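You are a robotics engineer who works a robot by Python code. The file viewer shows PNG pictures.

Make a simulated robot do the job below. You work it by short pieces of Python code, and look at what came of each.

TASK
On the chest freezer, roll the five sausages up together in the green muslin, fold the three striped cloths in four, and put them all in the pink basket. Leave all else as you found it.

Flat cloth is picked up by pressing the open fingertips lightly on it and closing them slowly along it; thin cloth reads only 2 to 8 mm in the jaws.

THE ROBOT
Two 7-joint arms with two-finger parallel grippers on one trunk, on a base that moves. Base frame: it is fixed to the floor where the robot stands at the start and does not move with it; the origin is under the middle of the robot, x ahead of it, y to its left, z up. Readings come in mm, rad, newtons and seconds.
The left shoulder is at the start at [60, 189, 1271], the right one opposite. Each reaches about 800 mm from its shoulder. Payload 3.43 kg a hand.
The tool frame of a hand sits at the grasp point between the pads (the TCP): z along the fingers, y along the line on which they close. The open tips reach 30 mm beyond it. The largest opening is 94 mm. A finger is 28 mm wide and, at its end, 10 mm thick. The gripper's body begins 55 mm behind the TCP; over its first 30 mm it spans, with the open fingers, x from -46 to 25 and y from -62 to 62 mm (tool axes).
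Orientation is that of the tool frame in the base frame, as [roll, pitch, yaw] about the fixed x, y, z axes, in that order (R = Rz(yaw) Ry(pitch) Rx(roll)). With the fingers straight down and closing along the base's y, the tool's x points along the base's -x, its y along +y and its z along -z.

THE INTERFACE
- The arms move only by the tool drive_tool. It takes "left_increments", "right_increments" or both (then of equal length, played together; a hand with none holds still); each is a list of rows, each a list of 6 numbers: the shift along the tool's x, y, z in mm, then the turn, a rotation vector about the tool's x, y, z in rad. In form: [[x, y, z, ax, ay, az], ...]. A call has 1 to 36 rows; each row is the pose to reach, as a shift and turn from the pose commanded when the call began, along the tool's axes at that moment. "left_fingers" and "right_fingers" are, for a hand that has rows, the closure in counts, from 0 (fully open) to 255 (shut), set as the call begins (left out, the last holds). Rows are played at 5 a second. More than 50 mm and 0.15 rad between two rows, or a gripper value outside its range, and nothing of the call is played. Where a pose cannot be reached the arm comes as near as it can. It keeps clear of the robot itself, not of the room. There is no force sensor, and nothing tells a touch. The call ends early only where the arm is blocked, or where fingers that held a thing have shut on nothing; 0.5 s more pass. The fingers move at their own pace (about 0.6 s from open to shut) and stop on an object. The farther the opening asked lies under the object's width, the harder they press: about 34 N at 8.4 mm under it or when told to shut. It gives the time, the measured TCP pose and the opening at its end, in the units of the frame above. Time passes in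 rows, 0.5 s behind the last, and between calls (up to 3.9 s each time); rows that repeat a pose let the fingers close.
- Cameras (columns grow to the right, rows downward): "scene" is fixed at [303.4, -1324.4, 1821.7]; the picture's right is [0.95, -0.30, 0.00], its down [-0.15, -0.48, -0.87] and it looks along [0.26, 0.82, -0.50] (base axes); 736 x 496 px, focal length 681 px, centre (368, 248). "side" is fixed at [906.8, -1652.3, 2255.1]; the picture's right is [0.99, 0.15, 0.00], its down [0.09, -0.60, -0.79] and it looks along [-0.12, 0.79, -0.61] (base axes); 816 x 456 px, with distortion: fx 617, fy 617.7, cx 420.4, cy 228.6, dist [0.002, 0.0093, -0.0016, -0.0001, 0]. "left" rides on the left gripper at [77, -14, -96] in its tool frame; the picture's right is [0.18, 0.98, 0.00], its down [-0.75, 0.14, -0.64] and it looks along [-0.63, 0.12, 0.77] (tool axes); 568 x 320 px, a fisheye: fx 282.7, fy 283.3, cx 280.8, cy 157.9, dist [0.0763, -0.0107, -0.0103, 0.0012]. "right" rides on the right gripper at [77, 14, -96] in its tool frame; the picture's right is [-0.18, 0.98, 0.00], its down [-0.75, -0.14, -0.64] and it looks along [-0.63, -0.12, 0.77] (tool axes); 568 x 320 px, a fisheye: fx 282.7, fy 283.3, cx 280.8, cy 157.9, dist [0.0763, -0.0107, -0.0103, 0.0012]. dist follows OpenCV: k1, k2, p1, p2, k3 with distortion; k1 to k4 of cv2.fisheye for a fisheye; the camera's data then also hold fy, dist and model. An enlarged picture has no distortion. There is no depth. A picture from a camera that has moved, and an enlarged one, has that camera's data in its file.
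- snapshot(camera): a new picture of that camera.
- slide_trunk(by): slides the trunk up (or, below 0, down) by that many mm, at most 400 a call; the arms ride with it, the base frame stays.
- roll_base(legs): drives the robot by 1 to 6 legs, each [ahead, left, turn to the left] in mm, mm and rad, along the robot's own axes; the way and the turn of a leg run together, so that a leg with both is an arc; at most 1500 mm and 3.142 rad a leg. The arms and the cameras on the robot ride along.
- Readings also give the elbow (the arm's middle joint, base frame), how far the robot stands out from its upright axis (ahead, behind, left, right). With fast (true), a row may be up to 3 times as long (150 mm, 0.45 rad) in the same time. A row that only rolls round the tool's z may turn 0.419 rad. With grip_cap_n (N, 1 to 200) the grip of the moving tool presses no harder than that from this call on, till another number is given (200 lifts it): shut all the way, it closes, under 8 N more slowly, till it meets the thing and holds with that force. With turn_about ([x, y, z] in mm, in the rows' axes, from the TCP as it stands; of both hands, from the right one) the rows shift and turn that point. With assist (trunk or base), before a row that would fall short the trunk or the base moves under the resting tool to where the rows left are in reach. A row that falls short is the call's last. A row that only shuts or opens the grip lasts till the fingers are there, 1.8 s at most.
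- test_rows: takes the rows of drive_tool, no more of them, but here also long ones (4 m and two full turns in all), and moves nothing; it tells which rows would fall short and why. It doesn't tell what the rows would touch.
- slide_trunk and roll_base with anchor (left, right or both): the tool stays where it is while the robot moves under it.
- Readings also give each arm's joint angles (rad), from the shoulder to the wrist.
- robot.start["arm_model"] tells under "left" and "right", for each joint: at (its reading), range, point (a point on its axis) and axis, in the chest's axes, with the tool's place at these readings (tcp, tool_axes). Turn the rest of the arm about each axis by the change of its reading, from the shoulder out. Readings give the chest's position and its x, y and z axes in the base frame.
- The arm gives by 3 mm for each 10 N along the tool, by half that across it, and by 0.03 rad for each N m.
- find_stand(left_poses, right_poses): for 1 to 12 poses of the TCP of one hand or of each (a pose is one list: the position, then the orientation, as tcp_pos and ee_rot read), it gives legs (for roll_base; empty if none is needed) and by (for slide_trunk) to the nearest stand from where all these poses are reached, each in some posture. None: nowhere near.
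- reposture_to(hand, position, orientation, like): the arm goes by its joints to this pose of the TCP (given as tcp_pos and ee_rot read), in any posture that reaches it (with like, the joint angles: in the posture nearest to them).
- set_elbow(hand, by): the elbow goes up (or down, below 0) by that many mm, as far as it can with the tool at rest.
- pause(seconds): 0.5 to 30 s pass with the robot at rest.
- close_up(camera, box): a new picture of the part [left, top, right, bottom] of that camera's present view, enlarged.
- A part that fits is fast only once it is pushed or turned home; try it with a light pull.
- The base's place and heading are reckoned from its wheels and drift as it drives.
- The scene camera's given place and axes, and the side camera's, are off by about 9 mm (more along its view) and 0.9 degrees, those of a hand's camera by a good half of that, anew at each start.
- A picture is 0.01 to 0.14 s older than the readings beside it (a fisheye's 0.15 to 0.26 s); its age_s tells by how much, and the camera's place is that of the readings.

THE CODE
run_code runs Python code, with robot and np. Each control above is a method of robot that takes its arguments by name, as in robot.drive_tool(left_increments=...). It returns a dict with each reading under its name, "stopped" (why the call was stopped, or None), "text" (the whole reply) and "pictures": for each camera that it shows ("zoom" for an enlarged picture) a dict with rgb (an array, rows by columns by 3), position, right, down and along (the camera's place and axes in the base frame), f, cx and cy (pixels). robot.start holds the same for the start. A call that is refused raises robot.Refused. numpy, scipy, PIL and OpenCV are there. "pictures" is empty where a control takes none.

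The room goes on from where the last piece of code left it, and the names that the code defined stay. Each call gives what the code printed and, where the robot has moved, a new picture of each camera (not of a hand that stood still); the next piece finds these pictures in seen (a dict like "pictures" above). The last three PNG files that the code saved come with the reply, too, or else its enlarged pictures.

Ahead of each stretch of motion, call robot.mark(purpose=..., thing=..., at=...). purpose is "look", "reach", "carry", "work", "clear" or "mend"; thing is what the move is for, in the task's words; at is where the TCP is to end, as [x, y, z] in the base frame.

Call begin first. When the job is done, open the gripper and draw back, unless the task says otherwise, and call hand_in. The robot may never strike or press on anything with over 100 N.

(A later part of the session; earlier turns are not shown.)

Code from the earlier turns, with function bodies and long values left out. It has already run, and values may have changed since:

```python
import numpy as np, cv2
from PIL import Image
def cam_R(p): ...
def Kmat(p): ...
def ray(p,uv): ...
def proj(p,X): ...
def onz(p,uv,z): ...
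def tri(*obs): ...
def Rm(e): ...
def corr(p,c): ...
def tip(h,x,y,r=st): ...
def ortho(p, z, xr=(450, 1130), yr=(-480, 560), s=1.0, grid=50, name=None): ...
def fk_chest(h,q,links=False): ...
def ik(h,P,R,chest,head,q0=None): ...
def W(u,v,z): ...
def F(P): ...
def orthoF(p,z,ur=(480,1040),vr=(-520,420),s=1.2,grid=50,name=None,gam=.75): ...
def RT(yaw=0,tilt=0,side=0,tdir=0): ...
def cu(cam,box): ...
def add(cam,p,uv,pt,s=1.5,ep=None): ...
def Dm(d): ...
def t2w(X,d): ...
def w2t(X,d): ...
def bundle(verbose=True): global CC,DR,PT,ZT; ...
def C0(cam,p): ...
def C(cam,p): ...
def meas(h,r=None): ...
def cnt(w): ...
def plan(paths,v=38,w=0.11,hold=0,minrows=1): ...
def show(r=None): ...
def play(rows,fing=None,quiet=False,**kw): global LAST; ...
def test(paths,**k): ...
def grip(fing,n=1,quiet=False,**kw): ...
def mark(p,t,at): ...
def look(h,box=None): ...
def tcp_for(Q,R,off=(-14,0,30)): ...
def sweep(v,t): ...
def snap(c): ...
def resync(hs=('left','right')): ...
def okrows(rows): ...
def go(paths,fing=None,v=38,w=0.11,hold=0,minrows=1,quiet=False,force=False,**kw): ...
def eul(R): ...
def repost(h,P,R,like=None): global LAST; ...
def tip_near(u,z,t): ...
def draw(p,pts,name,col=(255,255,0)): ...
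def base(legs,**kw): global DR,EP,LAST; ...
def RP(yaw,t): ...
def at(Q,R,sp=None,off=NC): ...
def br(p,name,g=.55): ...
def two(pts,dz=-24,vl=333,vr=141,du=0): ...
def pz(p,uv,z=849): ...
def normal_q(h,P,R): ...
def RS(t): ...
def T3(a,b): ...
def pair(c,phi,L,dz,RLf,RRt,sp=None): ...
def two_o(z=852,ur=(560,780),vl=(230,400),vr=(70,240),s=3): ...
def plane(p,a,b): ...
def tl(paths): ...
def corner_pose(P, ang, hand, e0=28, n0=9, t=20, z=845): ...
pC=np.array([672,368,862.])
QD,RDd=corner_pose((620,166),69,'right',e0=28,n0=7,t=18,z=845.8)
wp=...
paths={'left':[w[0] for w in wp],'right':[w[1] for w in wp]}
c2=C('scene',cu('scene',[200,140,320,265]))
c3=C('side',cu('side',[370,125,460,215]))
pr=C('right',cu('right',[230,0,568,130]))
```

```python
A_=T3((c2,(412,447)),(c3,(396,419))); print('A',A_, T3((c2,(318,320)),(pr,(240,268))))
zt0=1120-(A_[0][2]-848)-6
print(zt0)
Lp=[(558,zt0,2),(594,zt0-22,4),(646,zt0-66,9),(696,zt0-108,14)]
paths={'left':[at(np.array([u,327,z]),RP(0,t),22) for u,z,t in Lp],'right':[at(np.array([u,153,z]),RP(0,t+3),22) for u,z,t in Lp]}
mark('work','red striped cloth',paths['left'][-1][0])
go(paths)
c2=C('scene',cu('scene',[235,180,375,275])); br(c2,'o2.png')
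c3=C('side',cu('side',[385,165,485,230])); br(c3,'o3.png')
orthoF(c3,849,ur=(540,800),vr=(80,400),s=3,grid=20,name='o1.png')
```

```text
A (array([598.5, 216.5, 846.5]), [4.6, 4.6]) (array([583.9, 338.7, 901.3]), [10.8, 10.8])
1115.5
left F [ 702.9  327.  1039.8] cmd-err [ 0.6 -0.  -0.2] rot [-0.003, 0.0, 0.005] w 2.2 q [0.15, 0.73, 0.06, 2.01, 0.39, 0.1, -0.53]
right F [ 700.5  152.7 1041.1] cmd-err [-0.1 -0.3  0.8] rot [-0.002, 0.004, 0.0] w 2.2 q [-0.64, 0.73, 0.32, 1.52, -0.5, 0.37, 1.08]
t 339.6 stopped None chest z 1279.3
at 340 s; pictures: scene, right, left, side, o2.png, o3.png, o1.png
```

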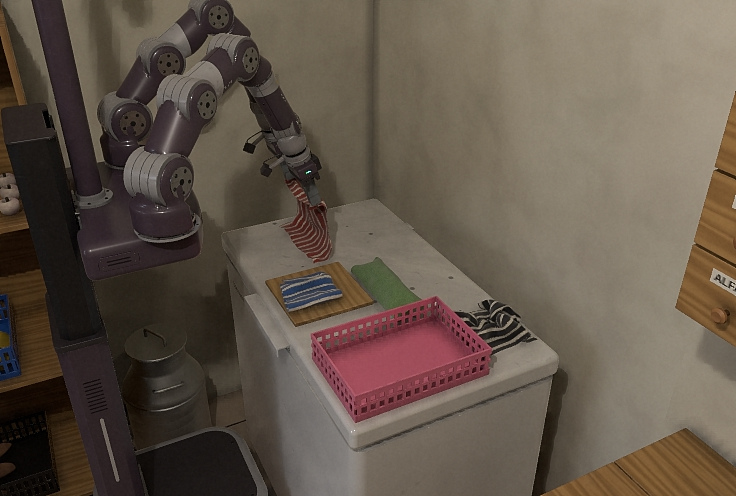

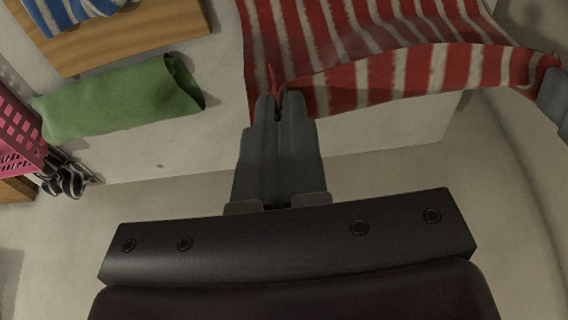

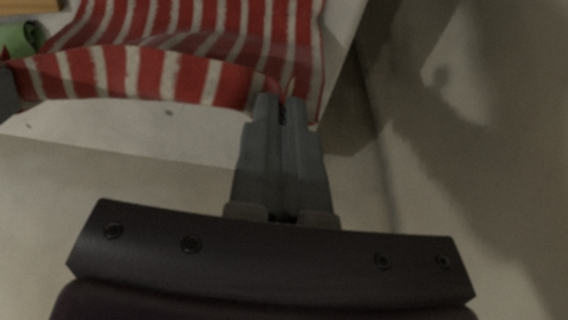

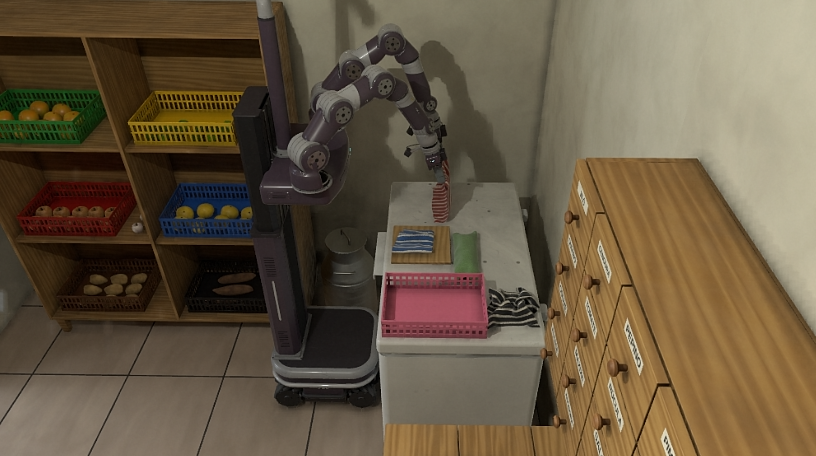

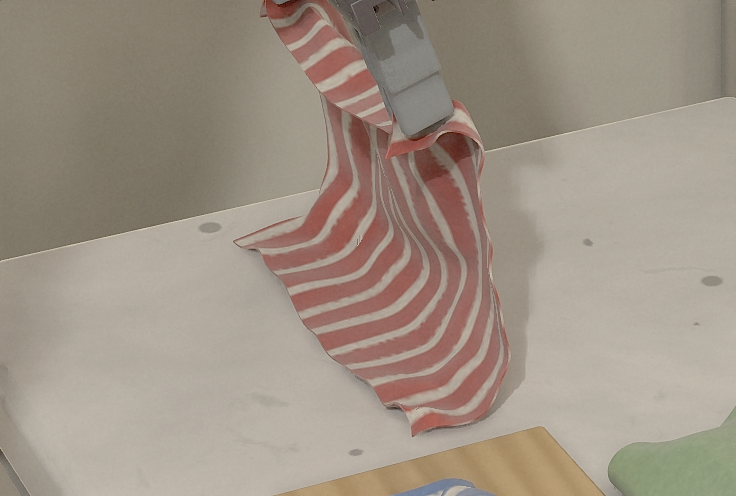

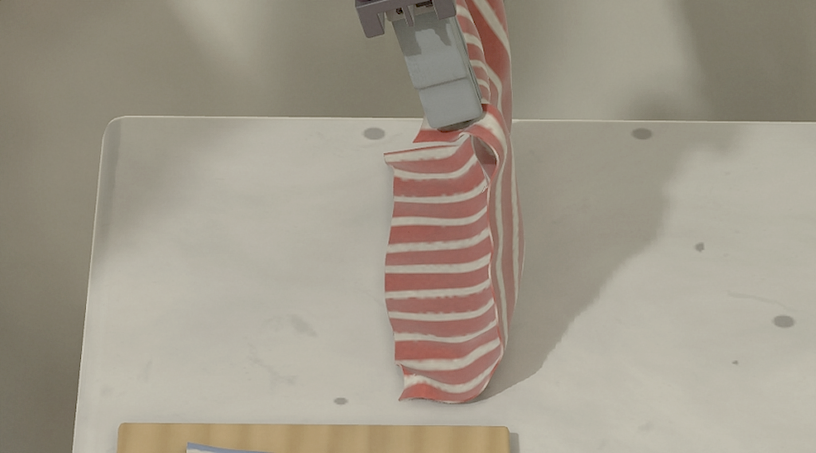

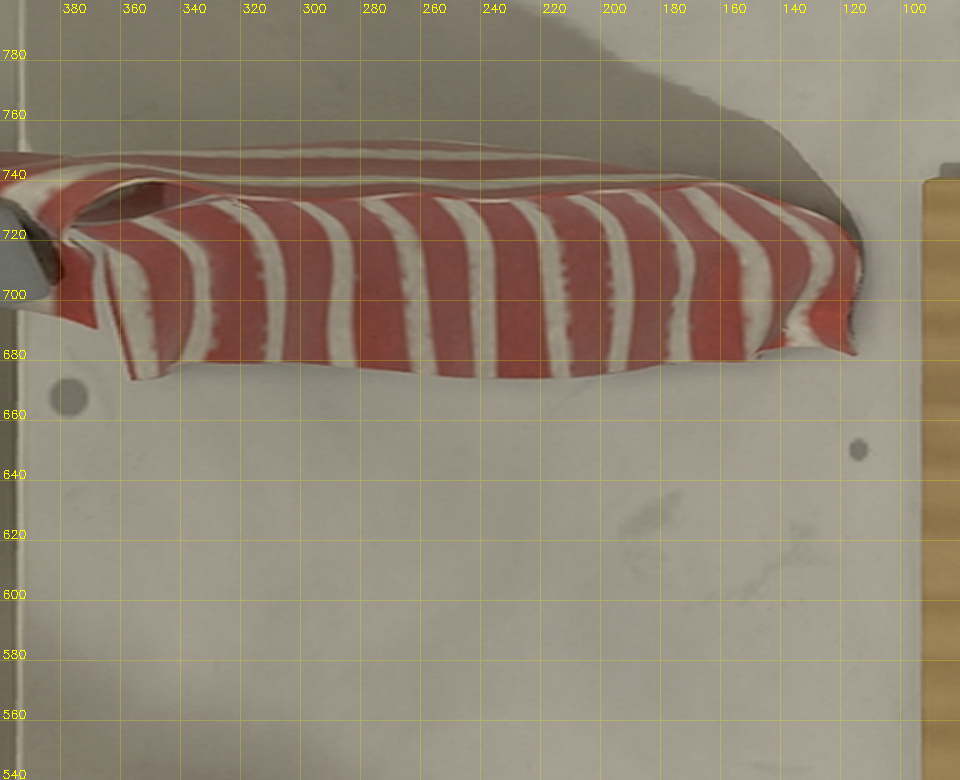

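```python
Lp=[(735,975,16),(768,945,19),(763,914,18),(735,884,16),(702,866,14)]
paths={'left':[at(np.array([u,326,z]),RP(0,t),20) for u,z,t in Lp],'right':[at(np.array([u,152,z+0.5]),RP(0,t+2),20) for u,z,t in Lp]}
mark('work','red striped cloth',paths['left'][-1][0])
go(paths)
c2=C('scene',cu('scene',[260,195,380,276])); br(c2,'o2.png')
pl=snap('left'); pr=snap('right')
def two_o(z=852,ur=(560,780),vl=(230,400),vr=(70,240),s=3):
    A_=orthoF(pl,z,ur=ur,vr=vl,s=s,grid=20,name='o1.png'); a_=np.array(Image.open('o1.png'))
    orthoF(pr,z,ur=ur,vr=vr,s=s,grid=20,name='o1.png'); b_=np.array(Image.open('o1.png'))
    Image.fromarray(np.hstack([a_,b_])).save('o1.png')
two_o(851,ur=(640,840))
```

```text
left F [709.  326.4 899. ] cmd-err [0.7 0.4 0.5] rot [-0.006, 0.002, 0.002] w 2.2 q [0.15, 0.76, 0.88, 1.23, 0.82, 0.06, -0.96]
right F [706.8 152.2 899.7] cmd-err [-0.3  0.2  0.5] rot [-0.002, -0.004, -0.002] w 2.2 q [-0.62, 1.06, 0.46, 1.19, -0.71, 0.26, 1.3]
t 342.8 stopped None chest z 1279.3
at 343 s; pictures: scene, right, left, side, o2.png, o1.png
```

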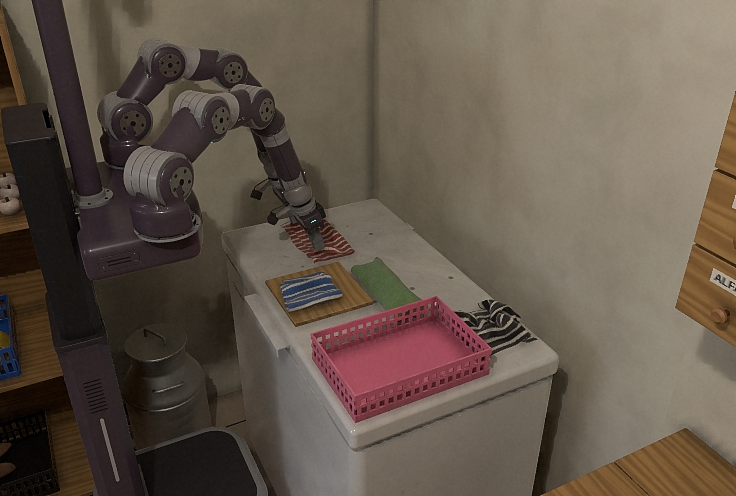

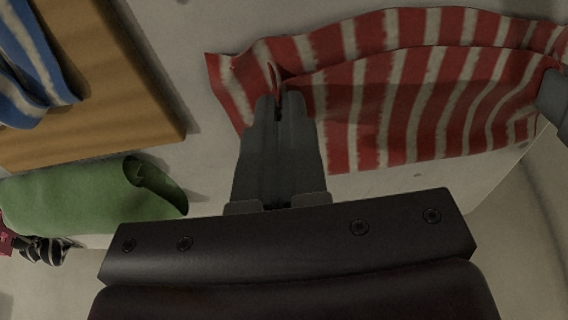

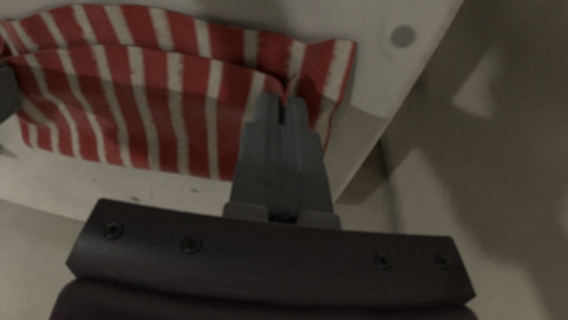

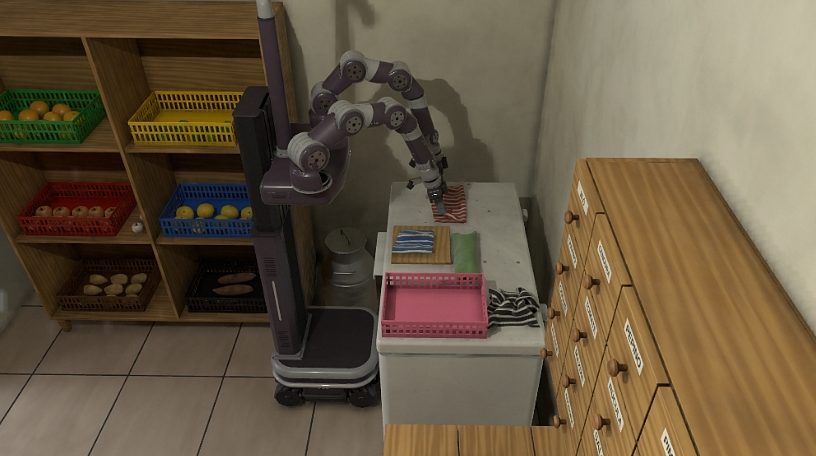

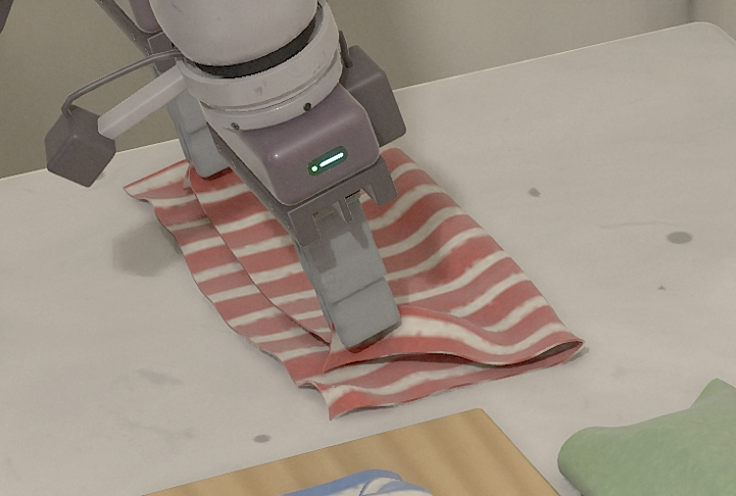

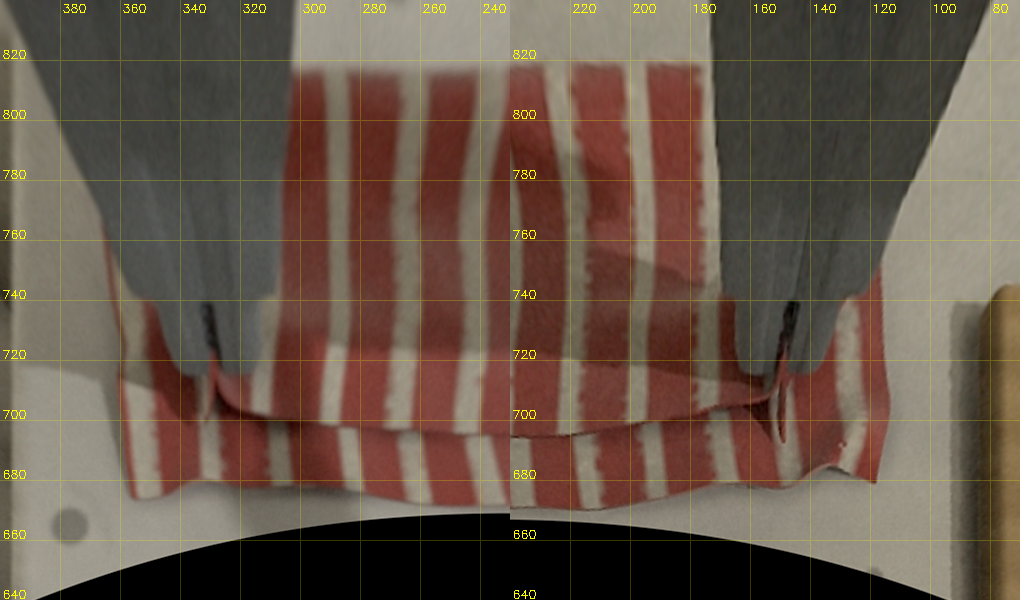

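```python
pL=np.array([682,321.5,853.5]); pR=np.array([682,147,854])
mark('work','red striped cloth',at(pL,RP(0,14))[0])
go({'left':[at(pL+[2,0,12],RP(0,14),12),at(pL,RP(0,14),10)],'right':[at(pR+[2,0,12],RP(0,16),12),at(pR,RP(0,16),10)]},quiet=True)
mark('clear','red striped cloth',at(pL+[0,18,0],RP(0,14))[0])
go({'left':[at(pL+[0,18,0],RP(0,14),12)],'right':[at(pR+[0,-18,0],RP(0,16),12)]},fing={'left':30,'right':30})
c2=C('scene',cu('scene',[260,195,380,276])); br(c2,'o2.png')
pl=snap('left'); pr=snap('right')
two_o(851,ur=(640,840))
```

```text
left F [688.8 339.7 885.9] cmd-err [ 0.5  0.2 -0.1] rot [-0.008, 0.003, 0.003] w 30.1 q [0.2, 0.67, 1.12, 1.07, 0.83, 0.07, -1.02]
right F [687.2 129.4 887.2] cmd-err [-0.   0.4  0.5] rot [-0.003, -0.004, -0.003] w 30.1 q [-0.61, 0.95, 0.69, 1.14, -0.91, 0.21, 1.48]
t 345.2 stopped None chest z 1279.3
at 345 s; pictures: scene, right, left, side, o2.png, o1.png
```

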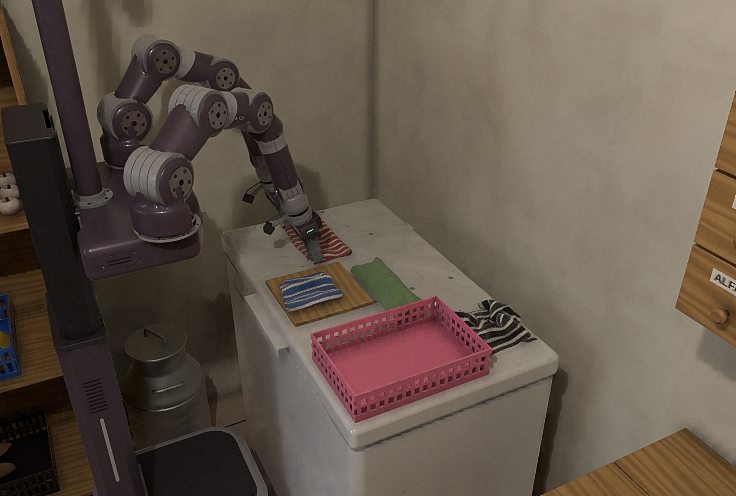

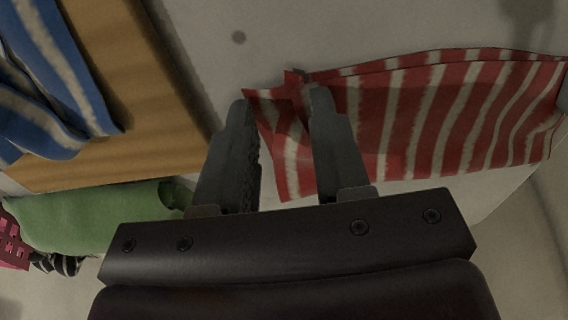

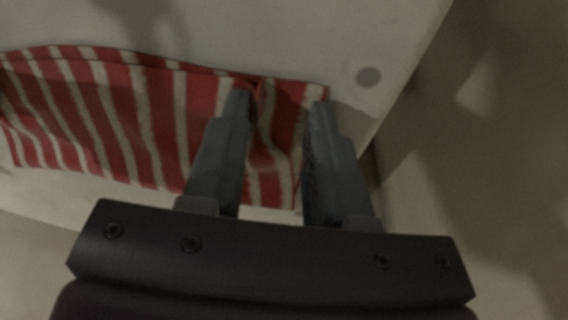

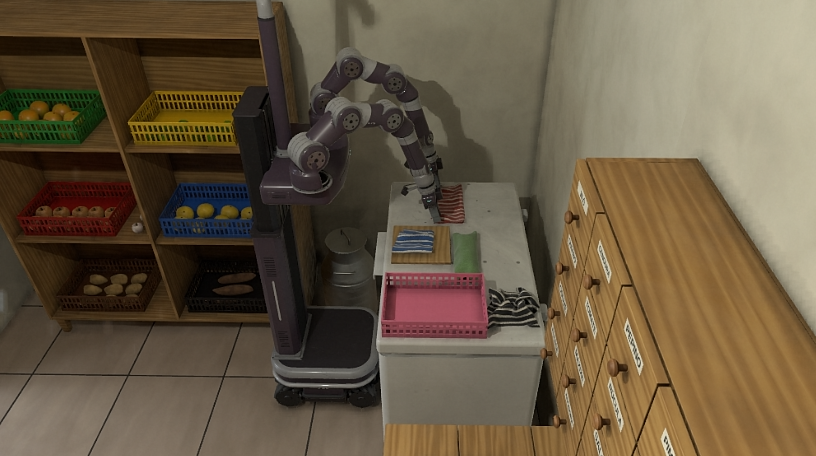

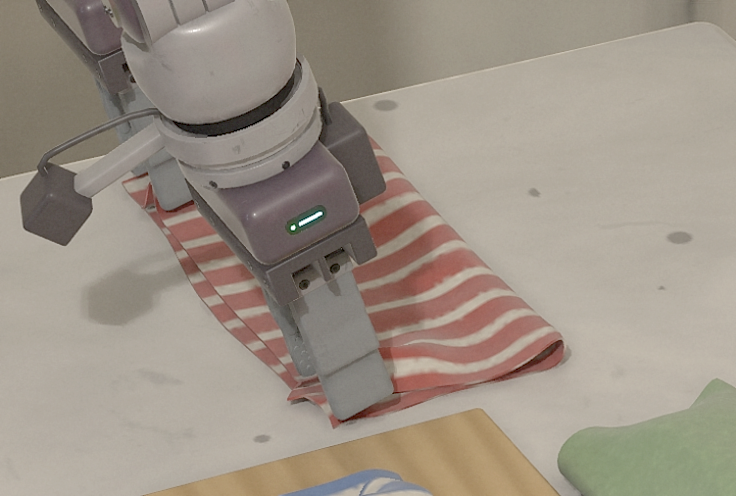

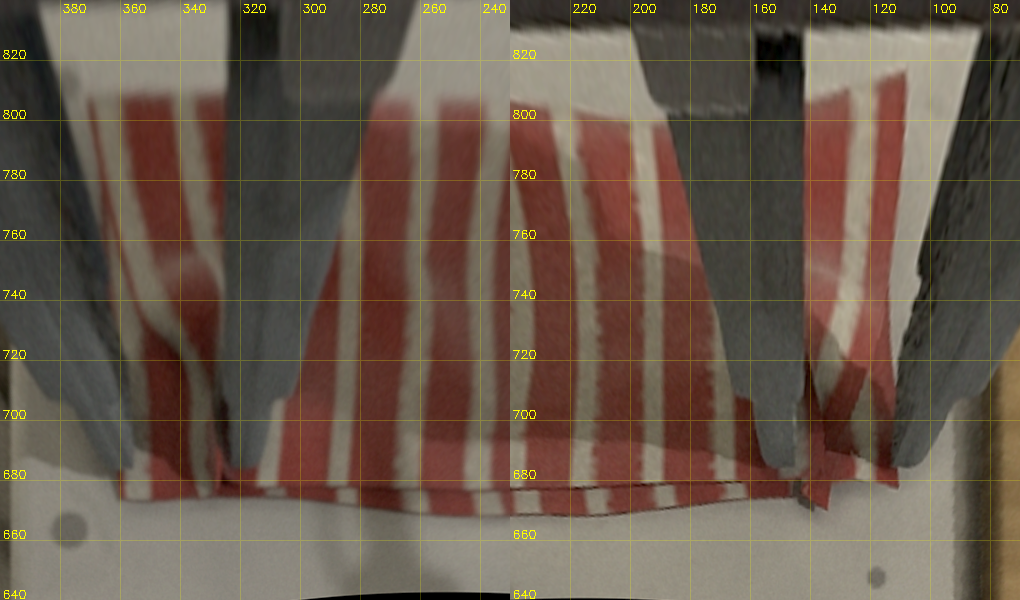

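```python
pl=C('left',cu('left',[200,50,350,200])); br(pl,'o1.png')
pr=C('right',cu('right',[210,50,360,200])); br(pr,'o2.png')
c3=C('side',cu('side',[420,180,475,230])); br(c3,'o3.png')
```

```text
at 345 s; pictures: o1.png, o2.png, o3.png
```

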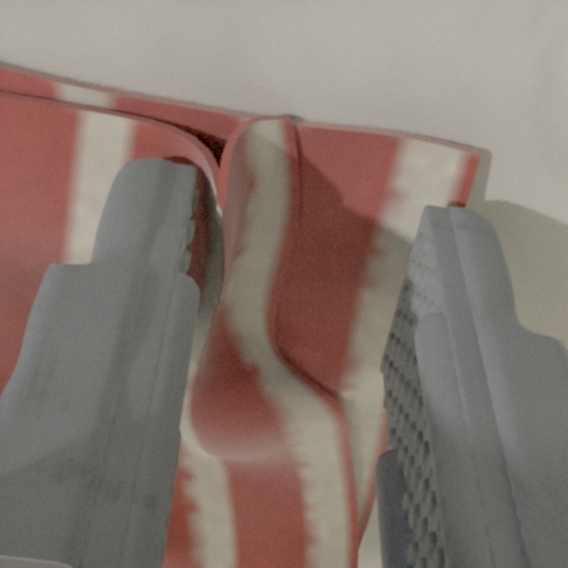

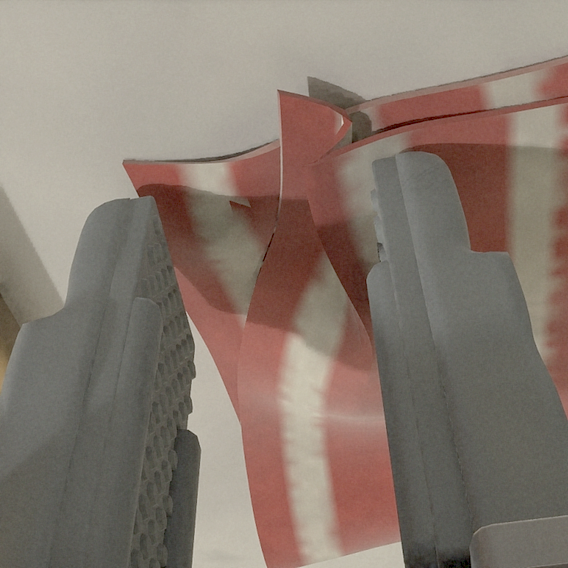

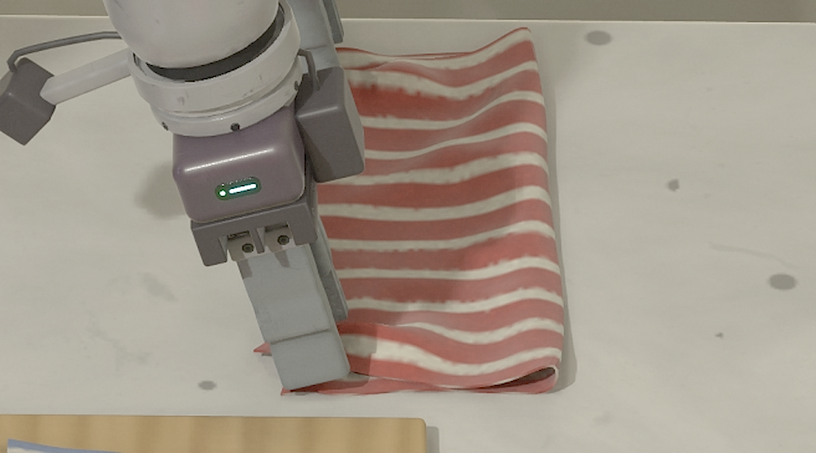

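```python
RLs=RP(0,7); RRs=RP(0,9)
mark('work','red striped cloth',at(np.array([682,351,848.]),RLs)[0])
go({'left':[at(np.array([682,338,880.]),RP(0,11),14)],'right':[at(np.array([682,131,880.]),RP(0,13),14)]},quiet=True)
go({'left':[at(np.array([682,333,879.]),RLs,3),at(np.array([682,327,864.]),RLs,8),at(np.array([682,320,850.]),RLs,8),at(np.array([682,351,847.8]),RLs,9)],
    'right':[at(np.array([681,133,880.]),RRs,3),at(np.array([681,139,865.]),RRs,8),at(np.array([681,147,851.5]),RRs,8),at(np.array([681,117,849.4]),RRs,9)]},fing={'left':0,'right':0})
c3=C('side',cu('side',[415,180,480,228])); br(c3,'o3.png')
pl=snap('left'); pr=snap('right')
two_o(851,ur=(640,840))
```

```text
left F [693.2 349.8 881.4] cmd-err [ 0.9 -1.2  2.1] rot [-0.009, -0.002, 0.0] w 0.0 q [0.21, 1.1, 0.29, 1.58, 0.55, 0.06, -0.75]
right F [689.8 116.4 881.9] cmd-err [-0.4 -0.6  0.7] rot [0.0, -0.004, -0.0] w 0.0 q [-0.55, 1.15, 0.3, 1.35, -0.4, 0.22, 0.93]
t 349.2 stopped None chest z 1279.3
at 349 s; pictures: scene, right, left, side, o3.png, o1.png
```

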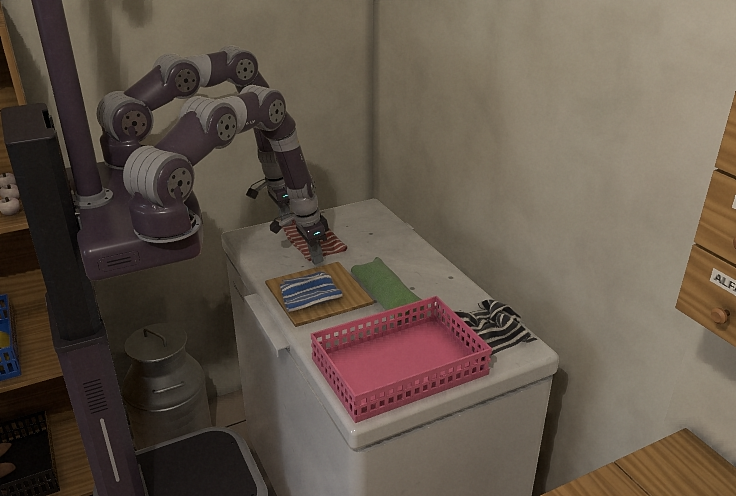

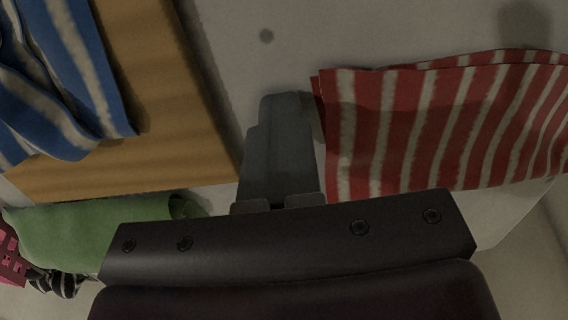

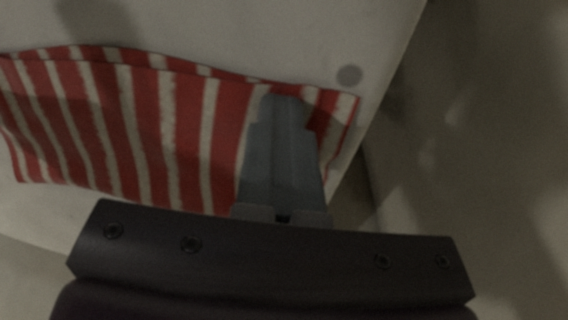

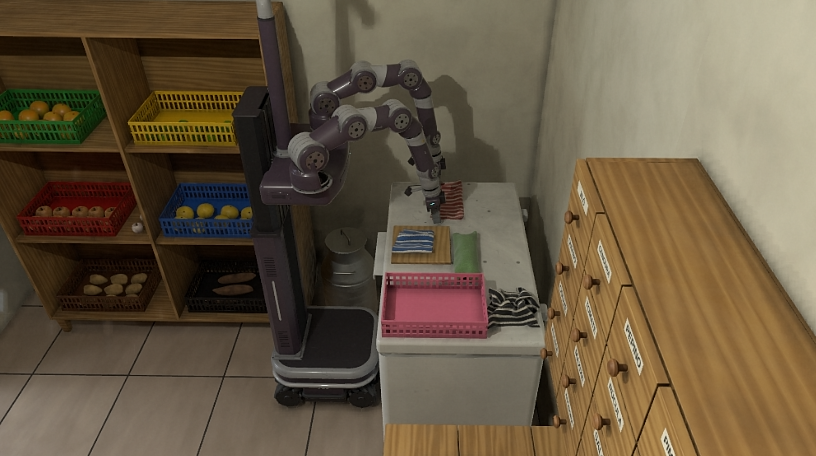

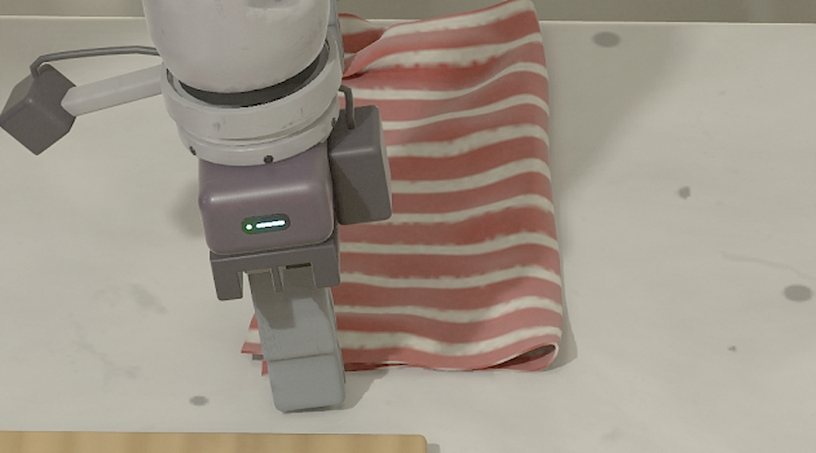

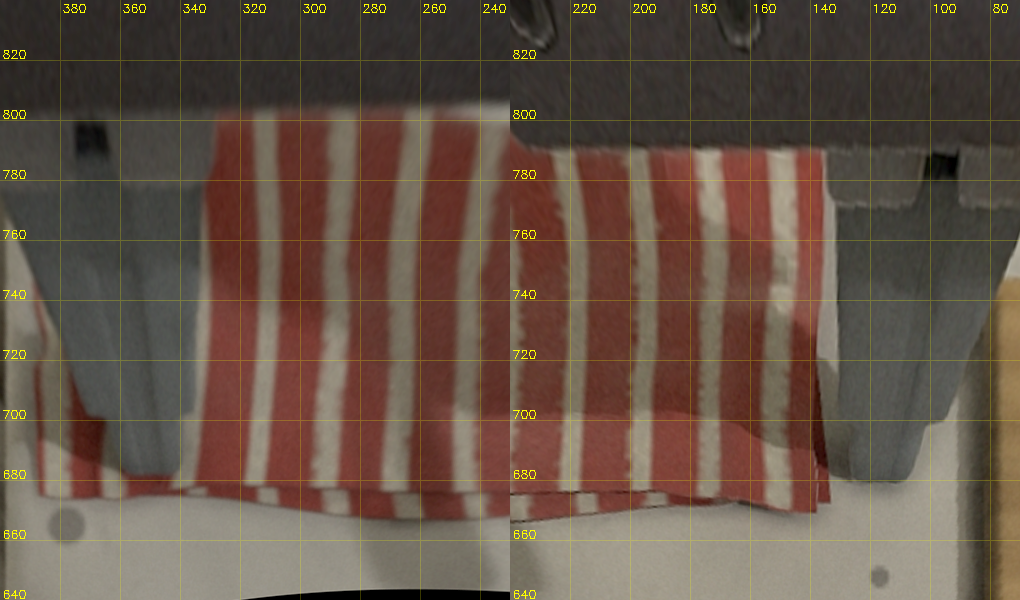

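```python
pl=C('left',cu('left',[220,50,370,200])); br(pl,'o1.png')
c2=C('scene',cu('scene',[270,205,330,245])); br(c2,'o2.png')
c3=C('side',cu('side',[420,170,470,200])); br(c3,'o3.png')
```

```text
at 349 s; pictures: o1.png, o2.png, o3.png
```

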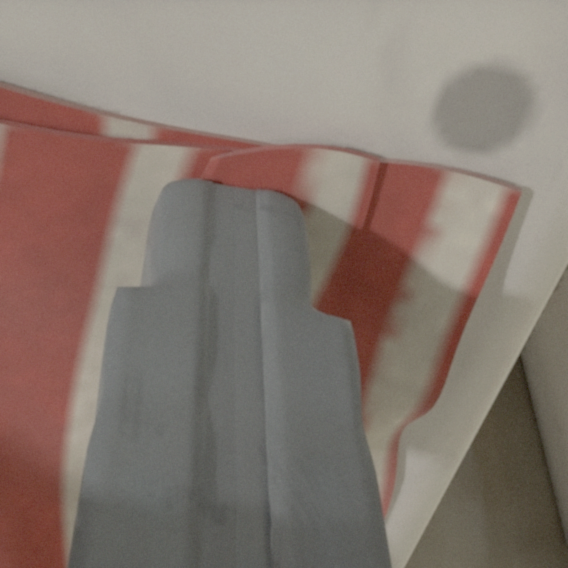

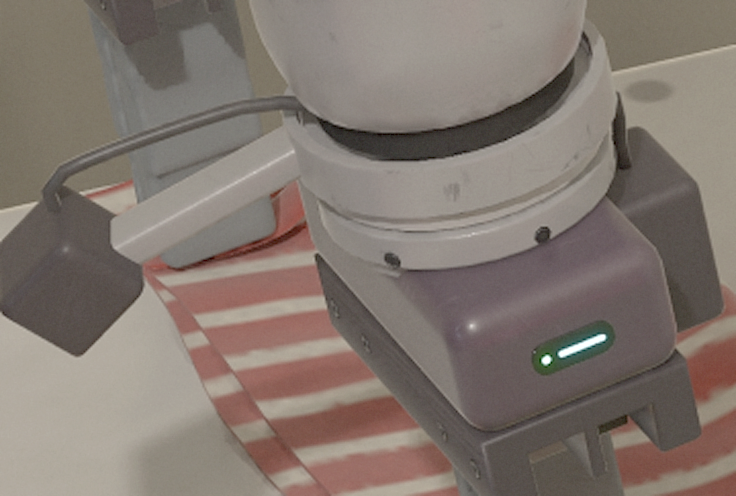

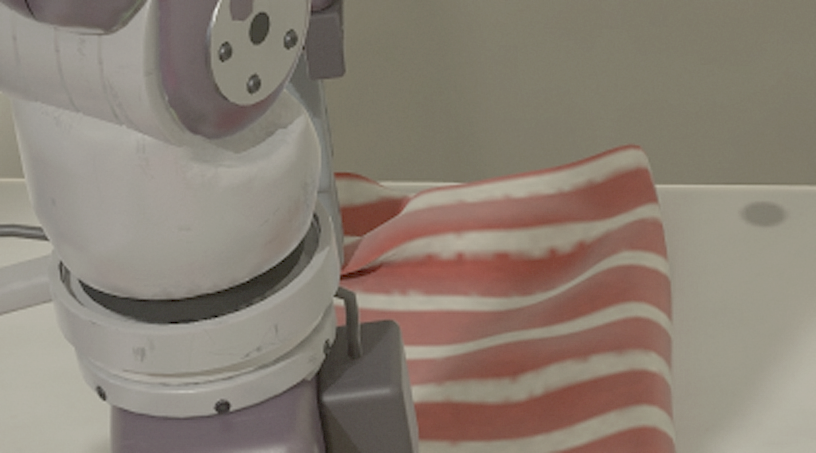

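```python
mark('work','red striped cloth',at(np.array([684,141,847.]),RRs)[0])
go({'right':[at(np.array([682,120,866.]),RRs,14),at(np.array([684,160,866.]),RRs,26),at(np.array([684,166,847.]),RRs,10),at(np.array([684,141,847.]),RRs,8)]})
c3=C('side',cu('side',[415,175,480,225])); br(c3,'o3.png')
pl=snap('left'); pr=snap('right')
two_o(851,ur=(640,840))
```

```text
left F [692.9 350.  881.4] cmd-err [ 0.7 -1.   2.1] rot [-0.009, -0.002, 0.002] w 0.0 q [0.21, 1.1, 0.28, 1.58, 0.55, 0.06, -0.75]
right F [693.6 143.4 882.4] cmd-err [0.5 2.4 3.6] rot [0.007, -0.006, -0.0] w 0.0 q [-0.59, 1.19, 0.27, 1.28, -0.32, 0.27, 0.9]
t 351.4 stopped None chest z 1279.3
at 351 s; pictures: scene, right, side, o3.png, o1.png
```

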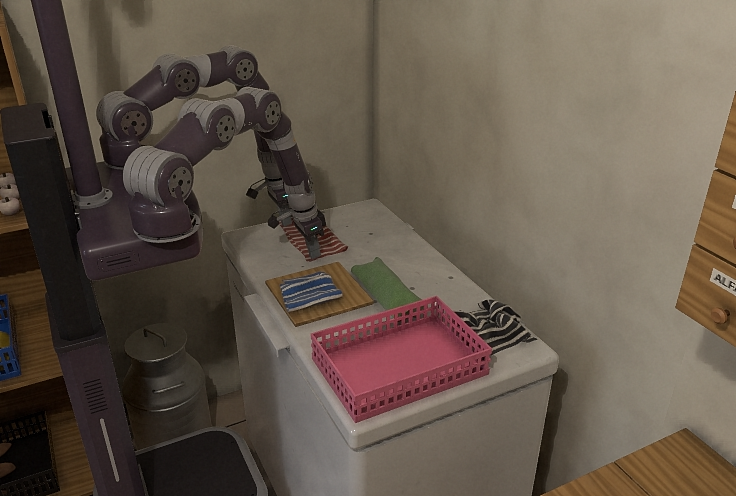

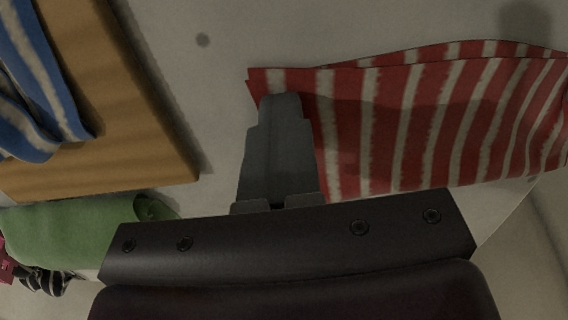

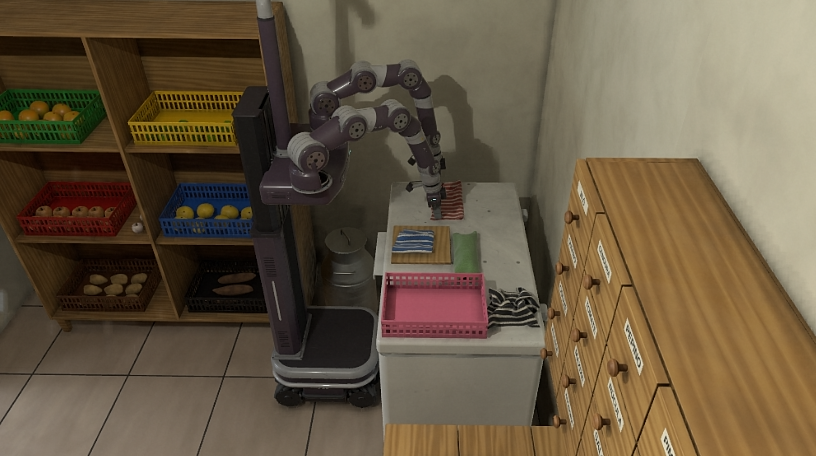

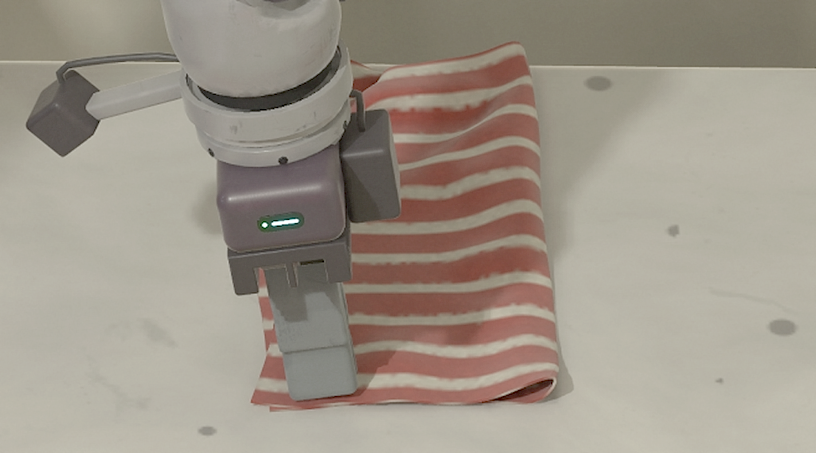

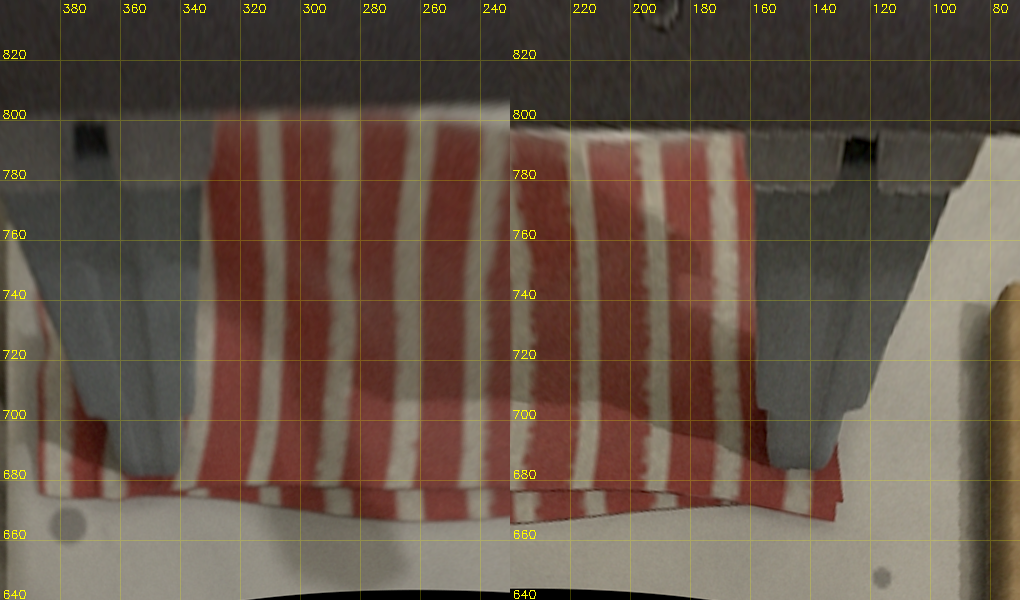

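```python
QM=np.array([723,259,846.8]); RM=RP(0,15)
mark('reach','red striped cloth',at(QM,RM)[0])
paths={'left':[at(np.array([682,352,880.]),RLs,16),at(np.array([640,420,950.]),RP(0,10)),at(np.array([590,470,1000.]),RP(0,10))],
       'right':[at(np.array([684,143,878.]),RRs,16),at(np.array([705,205,888.]),RP(0,13)),at(QM+[0,0,30],RM,24)]}
go(paths,fing={'left':34,'right':44})
pr=snap('right'); orthoF(pr,852,ur=(640,840),vr=(110,400),s=3,grid=20,name='o1.png')
c3=C('side',cu('side',[415,172,480,225])); br(c3,'o3.png')
```

```text
left F [ 599.2  470.3 1031.4] cmd-err [ 0.6  0.3 -0.6] rot [-0.006, 0.002, 0.001] w 33.9 q [0.63, 0.45, 0.53, 1.84, 0.55, 0.2, -1.16]
right F [728.3 258.9 910. ] cmd-err [-0.5 -0.1  0.6] rot [-0.005, 0.007, -0.003] w 44.2 q [-0.76, 1.42, 0.08, 0.87, -0.31, 0.61, 1.0]
t 353.7 stopped None chest z 1279.4
at 354 s; pictures: scene, right, left, side, o1.png, o3.png
```

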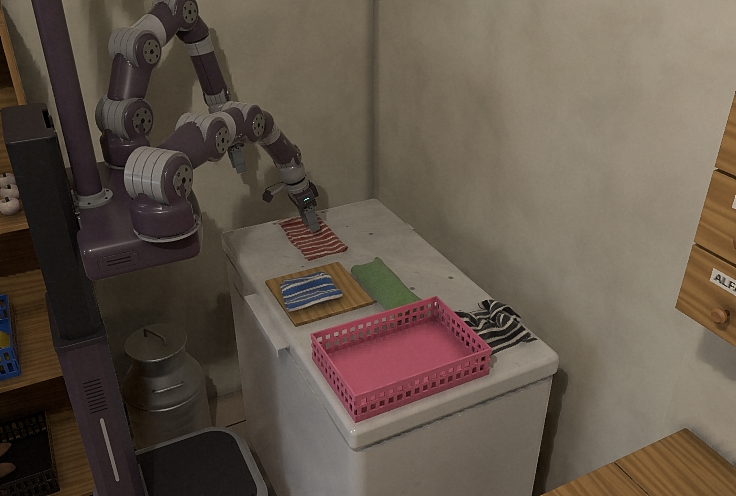

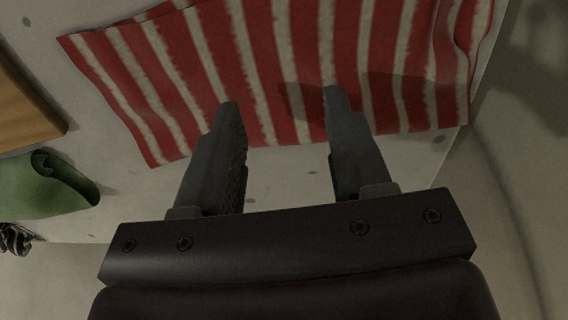

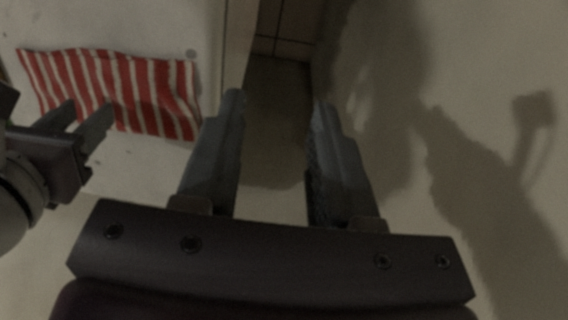

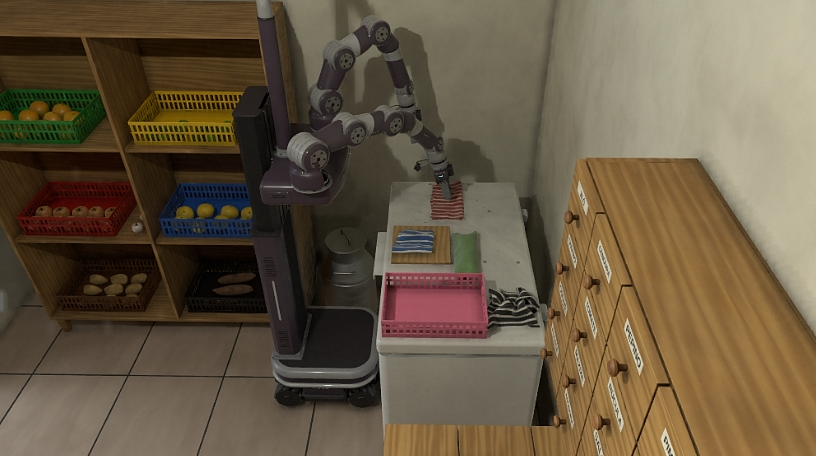

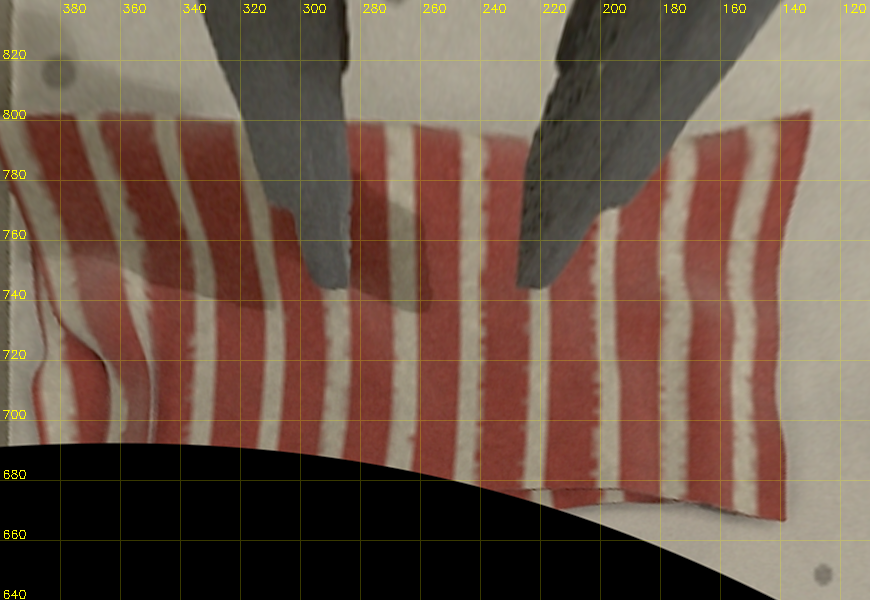

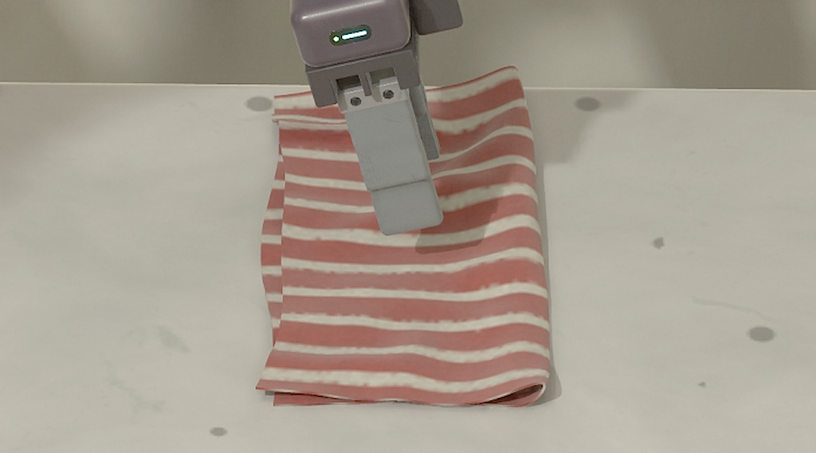

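```python
QM=np.array([723,260.5,846.8]); RM=RP(0,14)
mark('work','red striped cloth',at(QM,RM)[0])
go({'right':[at(QM+[0,0,12],RM,16),at(QM,RM,7)]})
go({'right':[at(QM,RM)]},fing={'right':0},grip_cap_n=22,hold=4)
pr=C('right',cu('right',[150,0,420,190])); br(pr,'o1.png')
c3=C('side',cu('side',[415,172,480,225])); br(c3,'o3.png')
```

```text
left F [ 598.8  470.3 1031.4] cmd-err [ 0.2  0.3 -0.6] rot [-0.004, 0.002, 0.001] w 33.9 q [0.63, 0.45, 0.53, 1.84, 0.54, 0.2, -1.15]
right F [729.5 261.1 882. ] cmd-err [0.2 0.6 2.7] rot [-0.001, -0.004, -0.004] w 44.2 q [-0.76, 1.55, 0.04, 0.76, -0.29, 0.64, 0.98]
t 354.9 stopped None chest z 1279.4
left F [ 599.1  470.5 1031.2] cmd-err [ 0.5  0.5 -0.8] rot [-0.004, 0.002, 0.001] w 33.9 q [0.63, 0.45, 0.53, 1.84, 0.54, 0.2, -1.15]
right F [730.1 261.8 882.2] cmd-err [0.8 1.3 2.9] rot [-0.003, -0.004, 0.001] w 3.2 q [-0.76, 1.55, 0.04, 0.75, -0.29, 0.64, 0.97]
t 357.9 stopped None chest z 1279.3
at 358 s; pictures: scene, right, side, o1.png, o3.png
```

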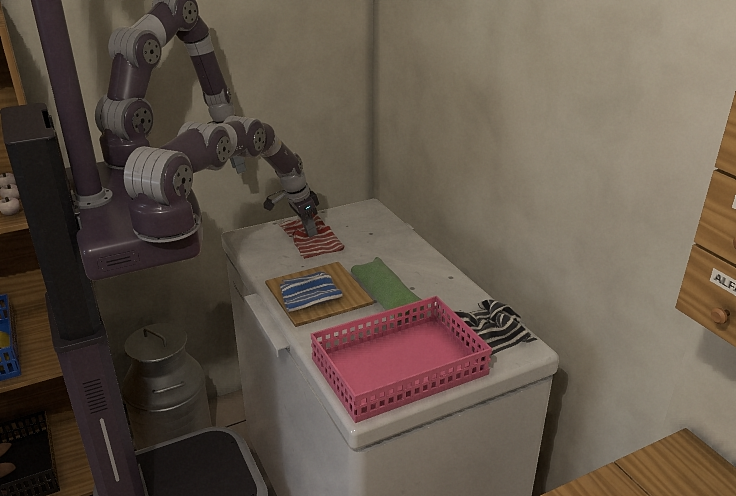

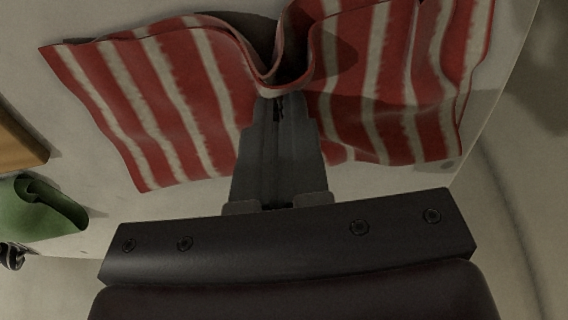

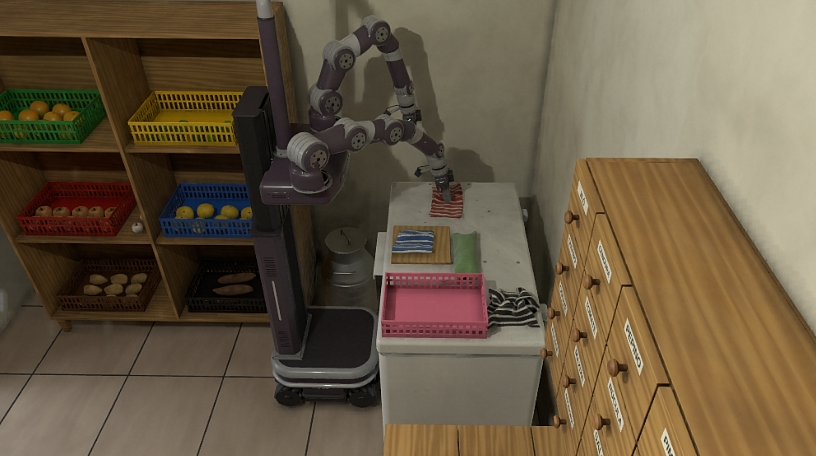

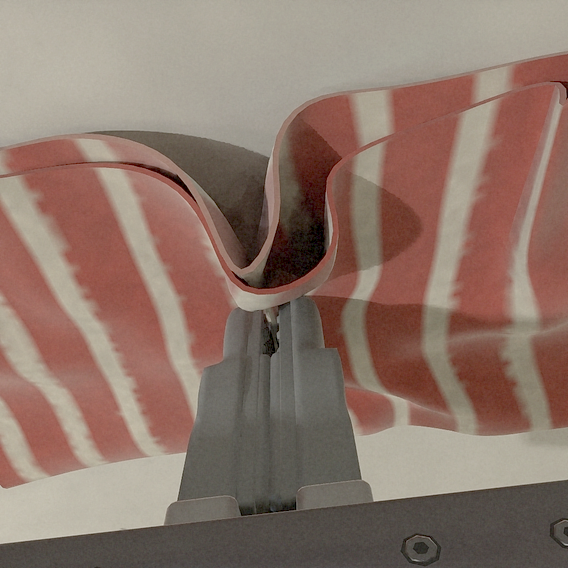

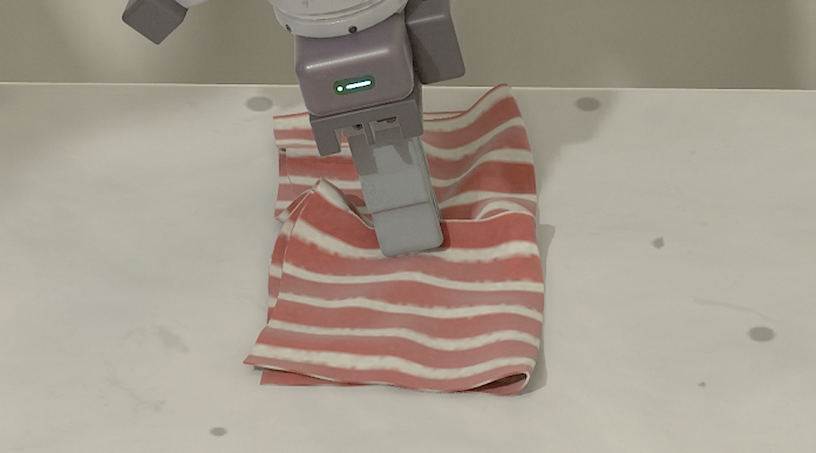

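```python
go({'right':[at(QM+[-4,-4,50],RP(0,14),14)]},grip_cap_n=32)
pr=C('right',cu('right',[150,0,420,190])); br(pr,'o1.png')
c3=C('side',cu('side',[415,165,480,218])); br(c3,'o3.png')
pl=C('left',cu('left',[0,20,220,200])); br(pl,'o2.png')
```

```text
left F [ 599.3  470.5 1031.1] cmd-err [ 0.8  0.5 -0.9] rot [-0.004, 0.002, 0.001] w 33.9 q [0.63, 0.45, 0.53, 1.84, 0.54, 0.2, -1.15]
right F [725.4 256.9 930. ] cmd-err [0.  0.4 0.7] rot [-0.0, 0.003, 0.0] w 2.9 q [-0.75, 1.34, 0.1, 0.93, -0.29, 0.61, 0.98]
t 359.3 stopped None chest z 1279.2
at 359 s; pictures: scene, right, side, o1.png, o3.png, o2.png
```

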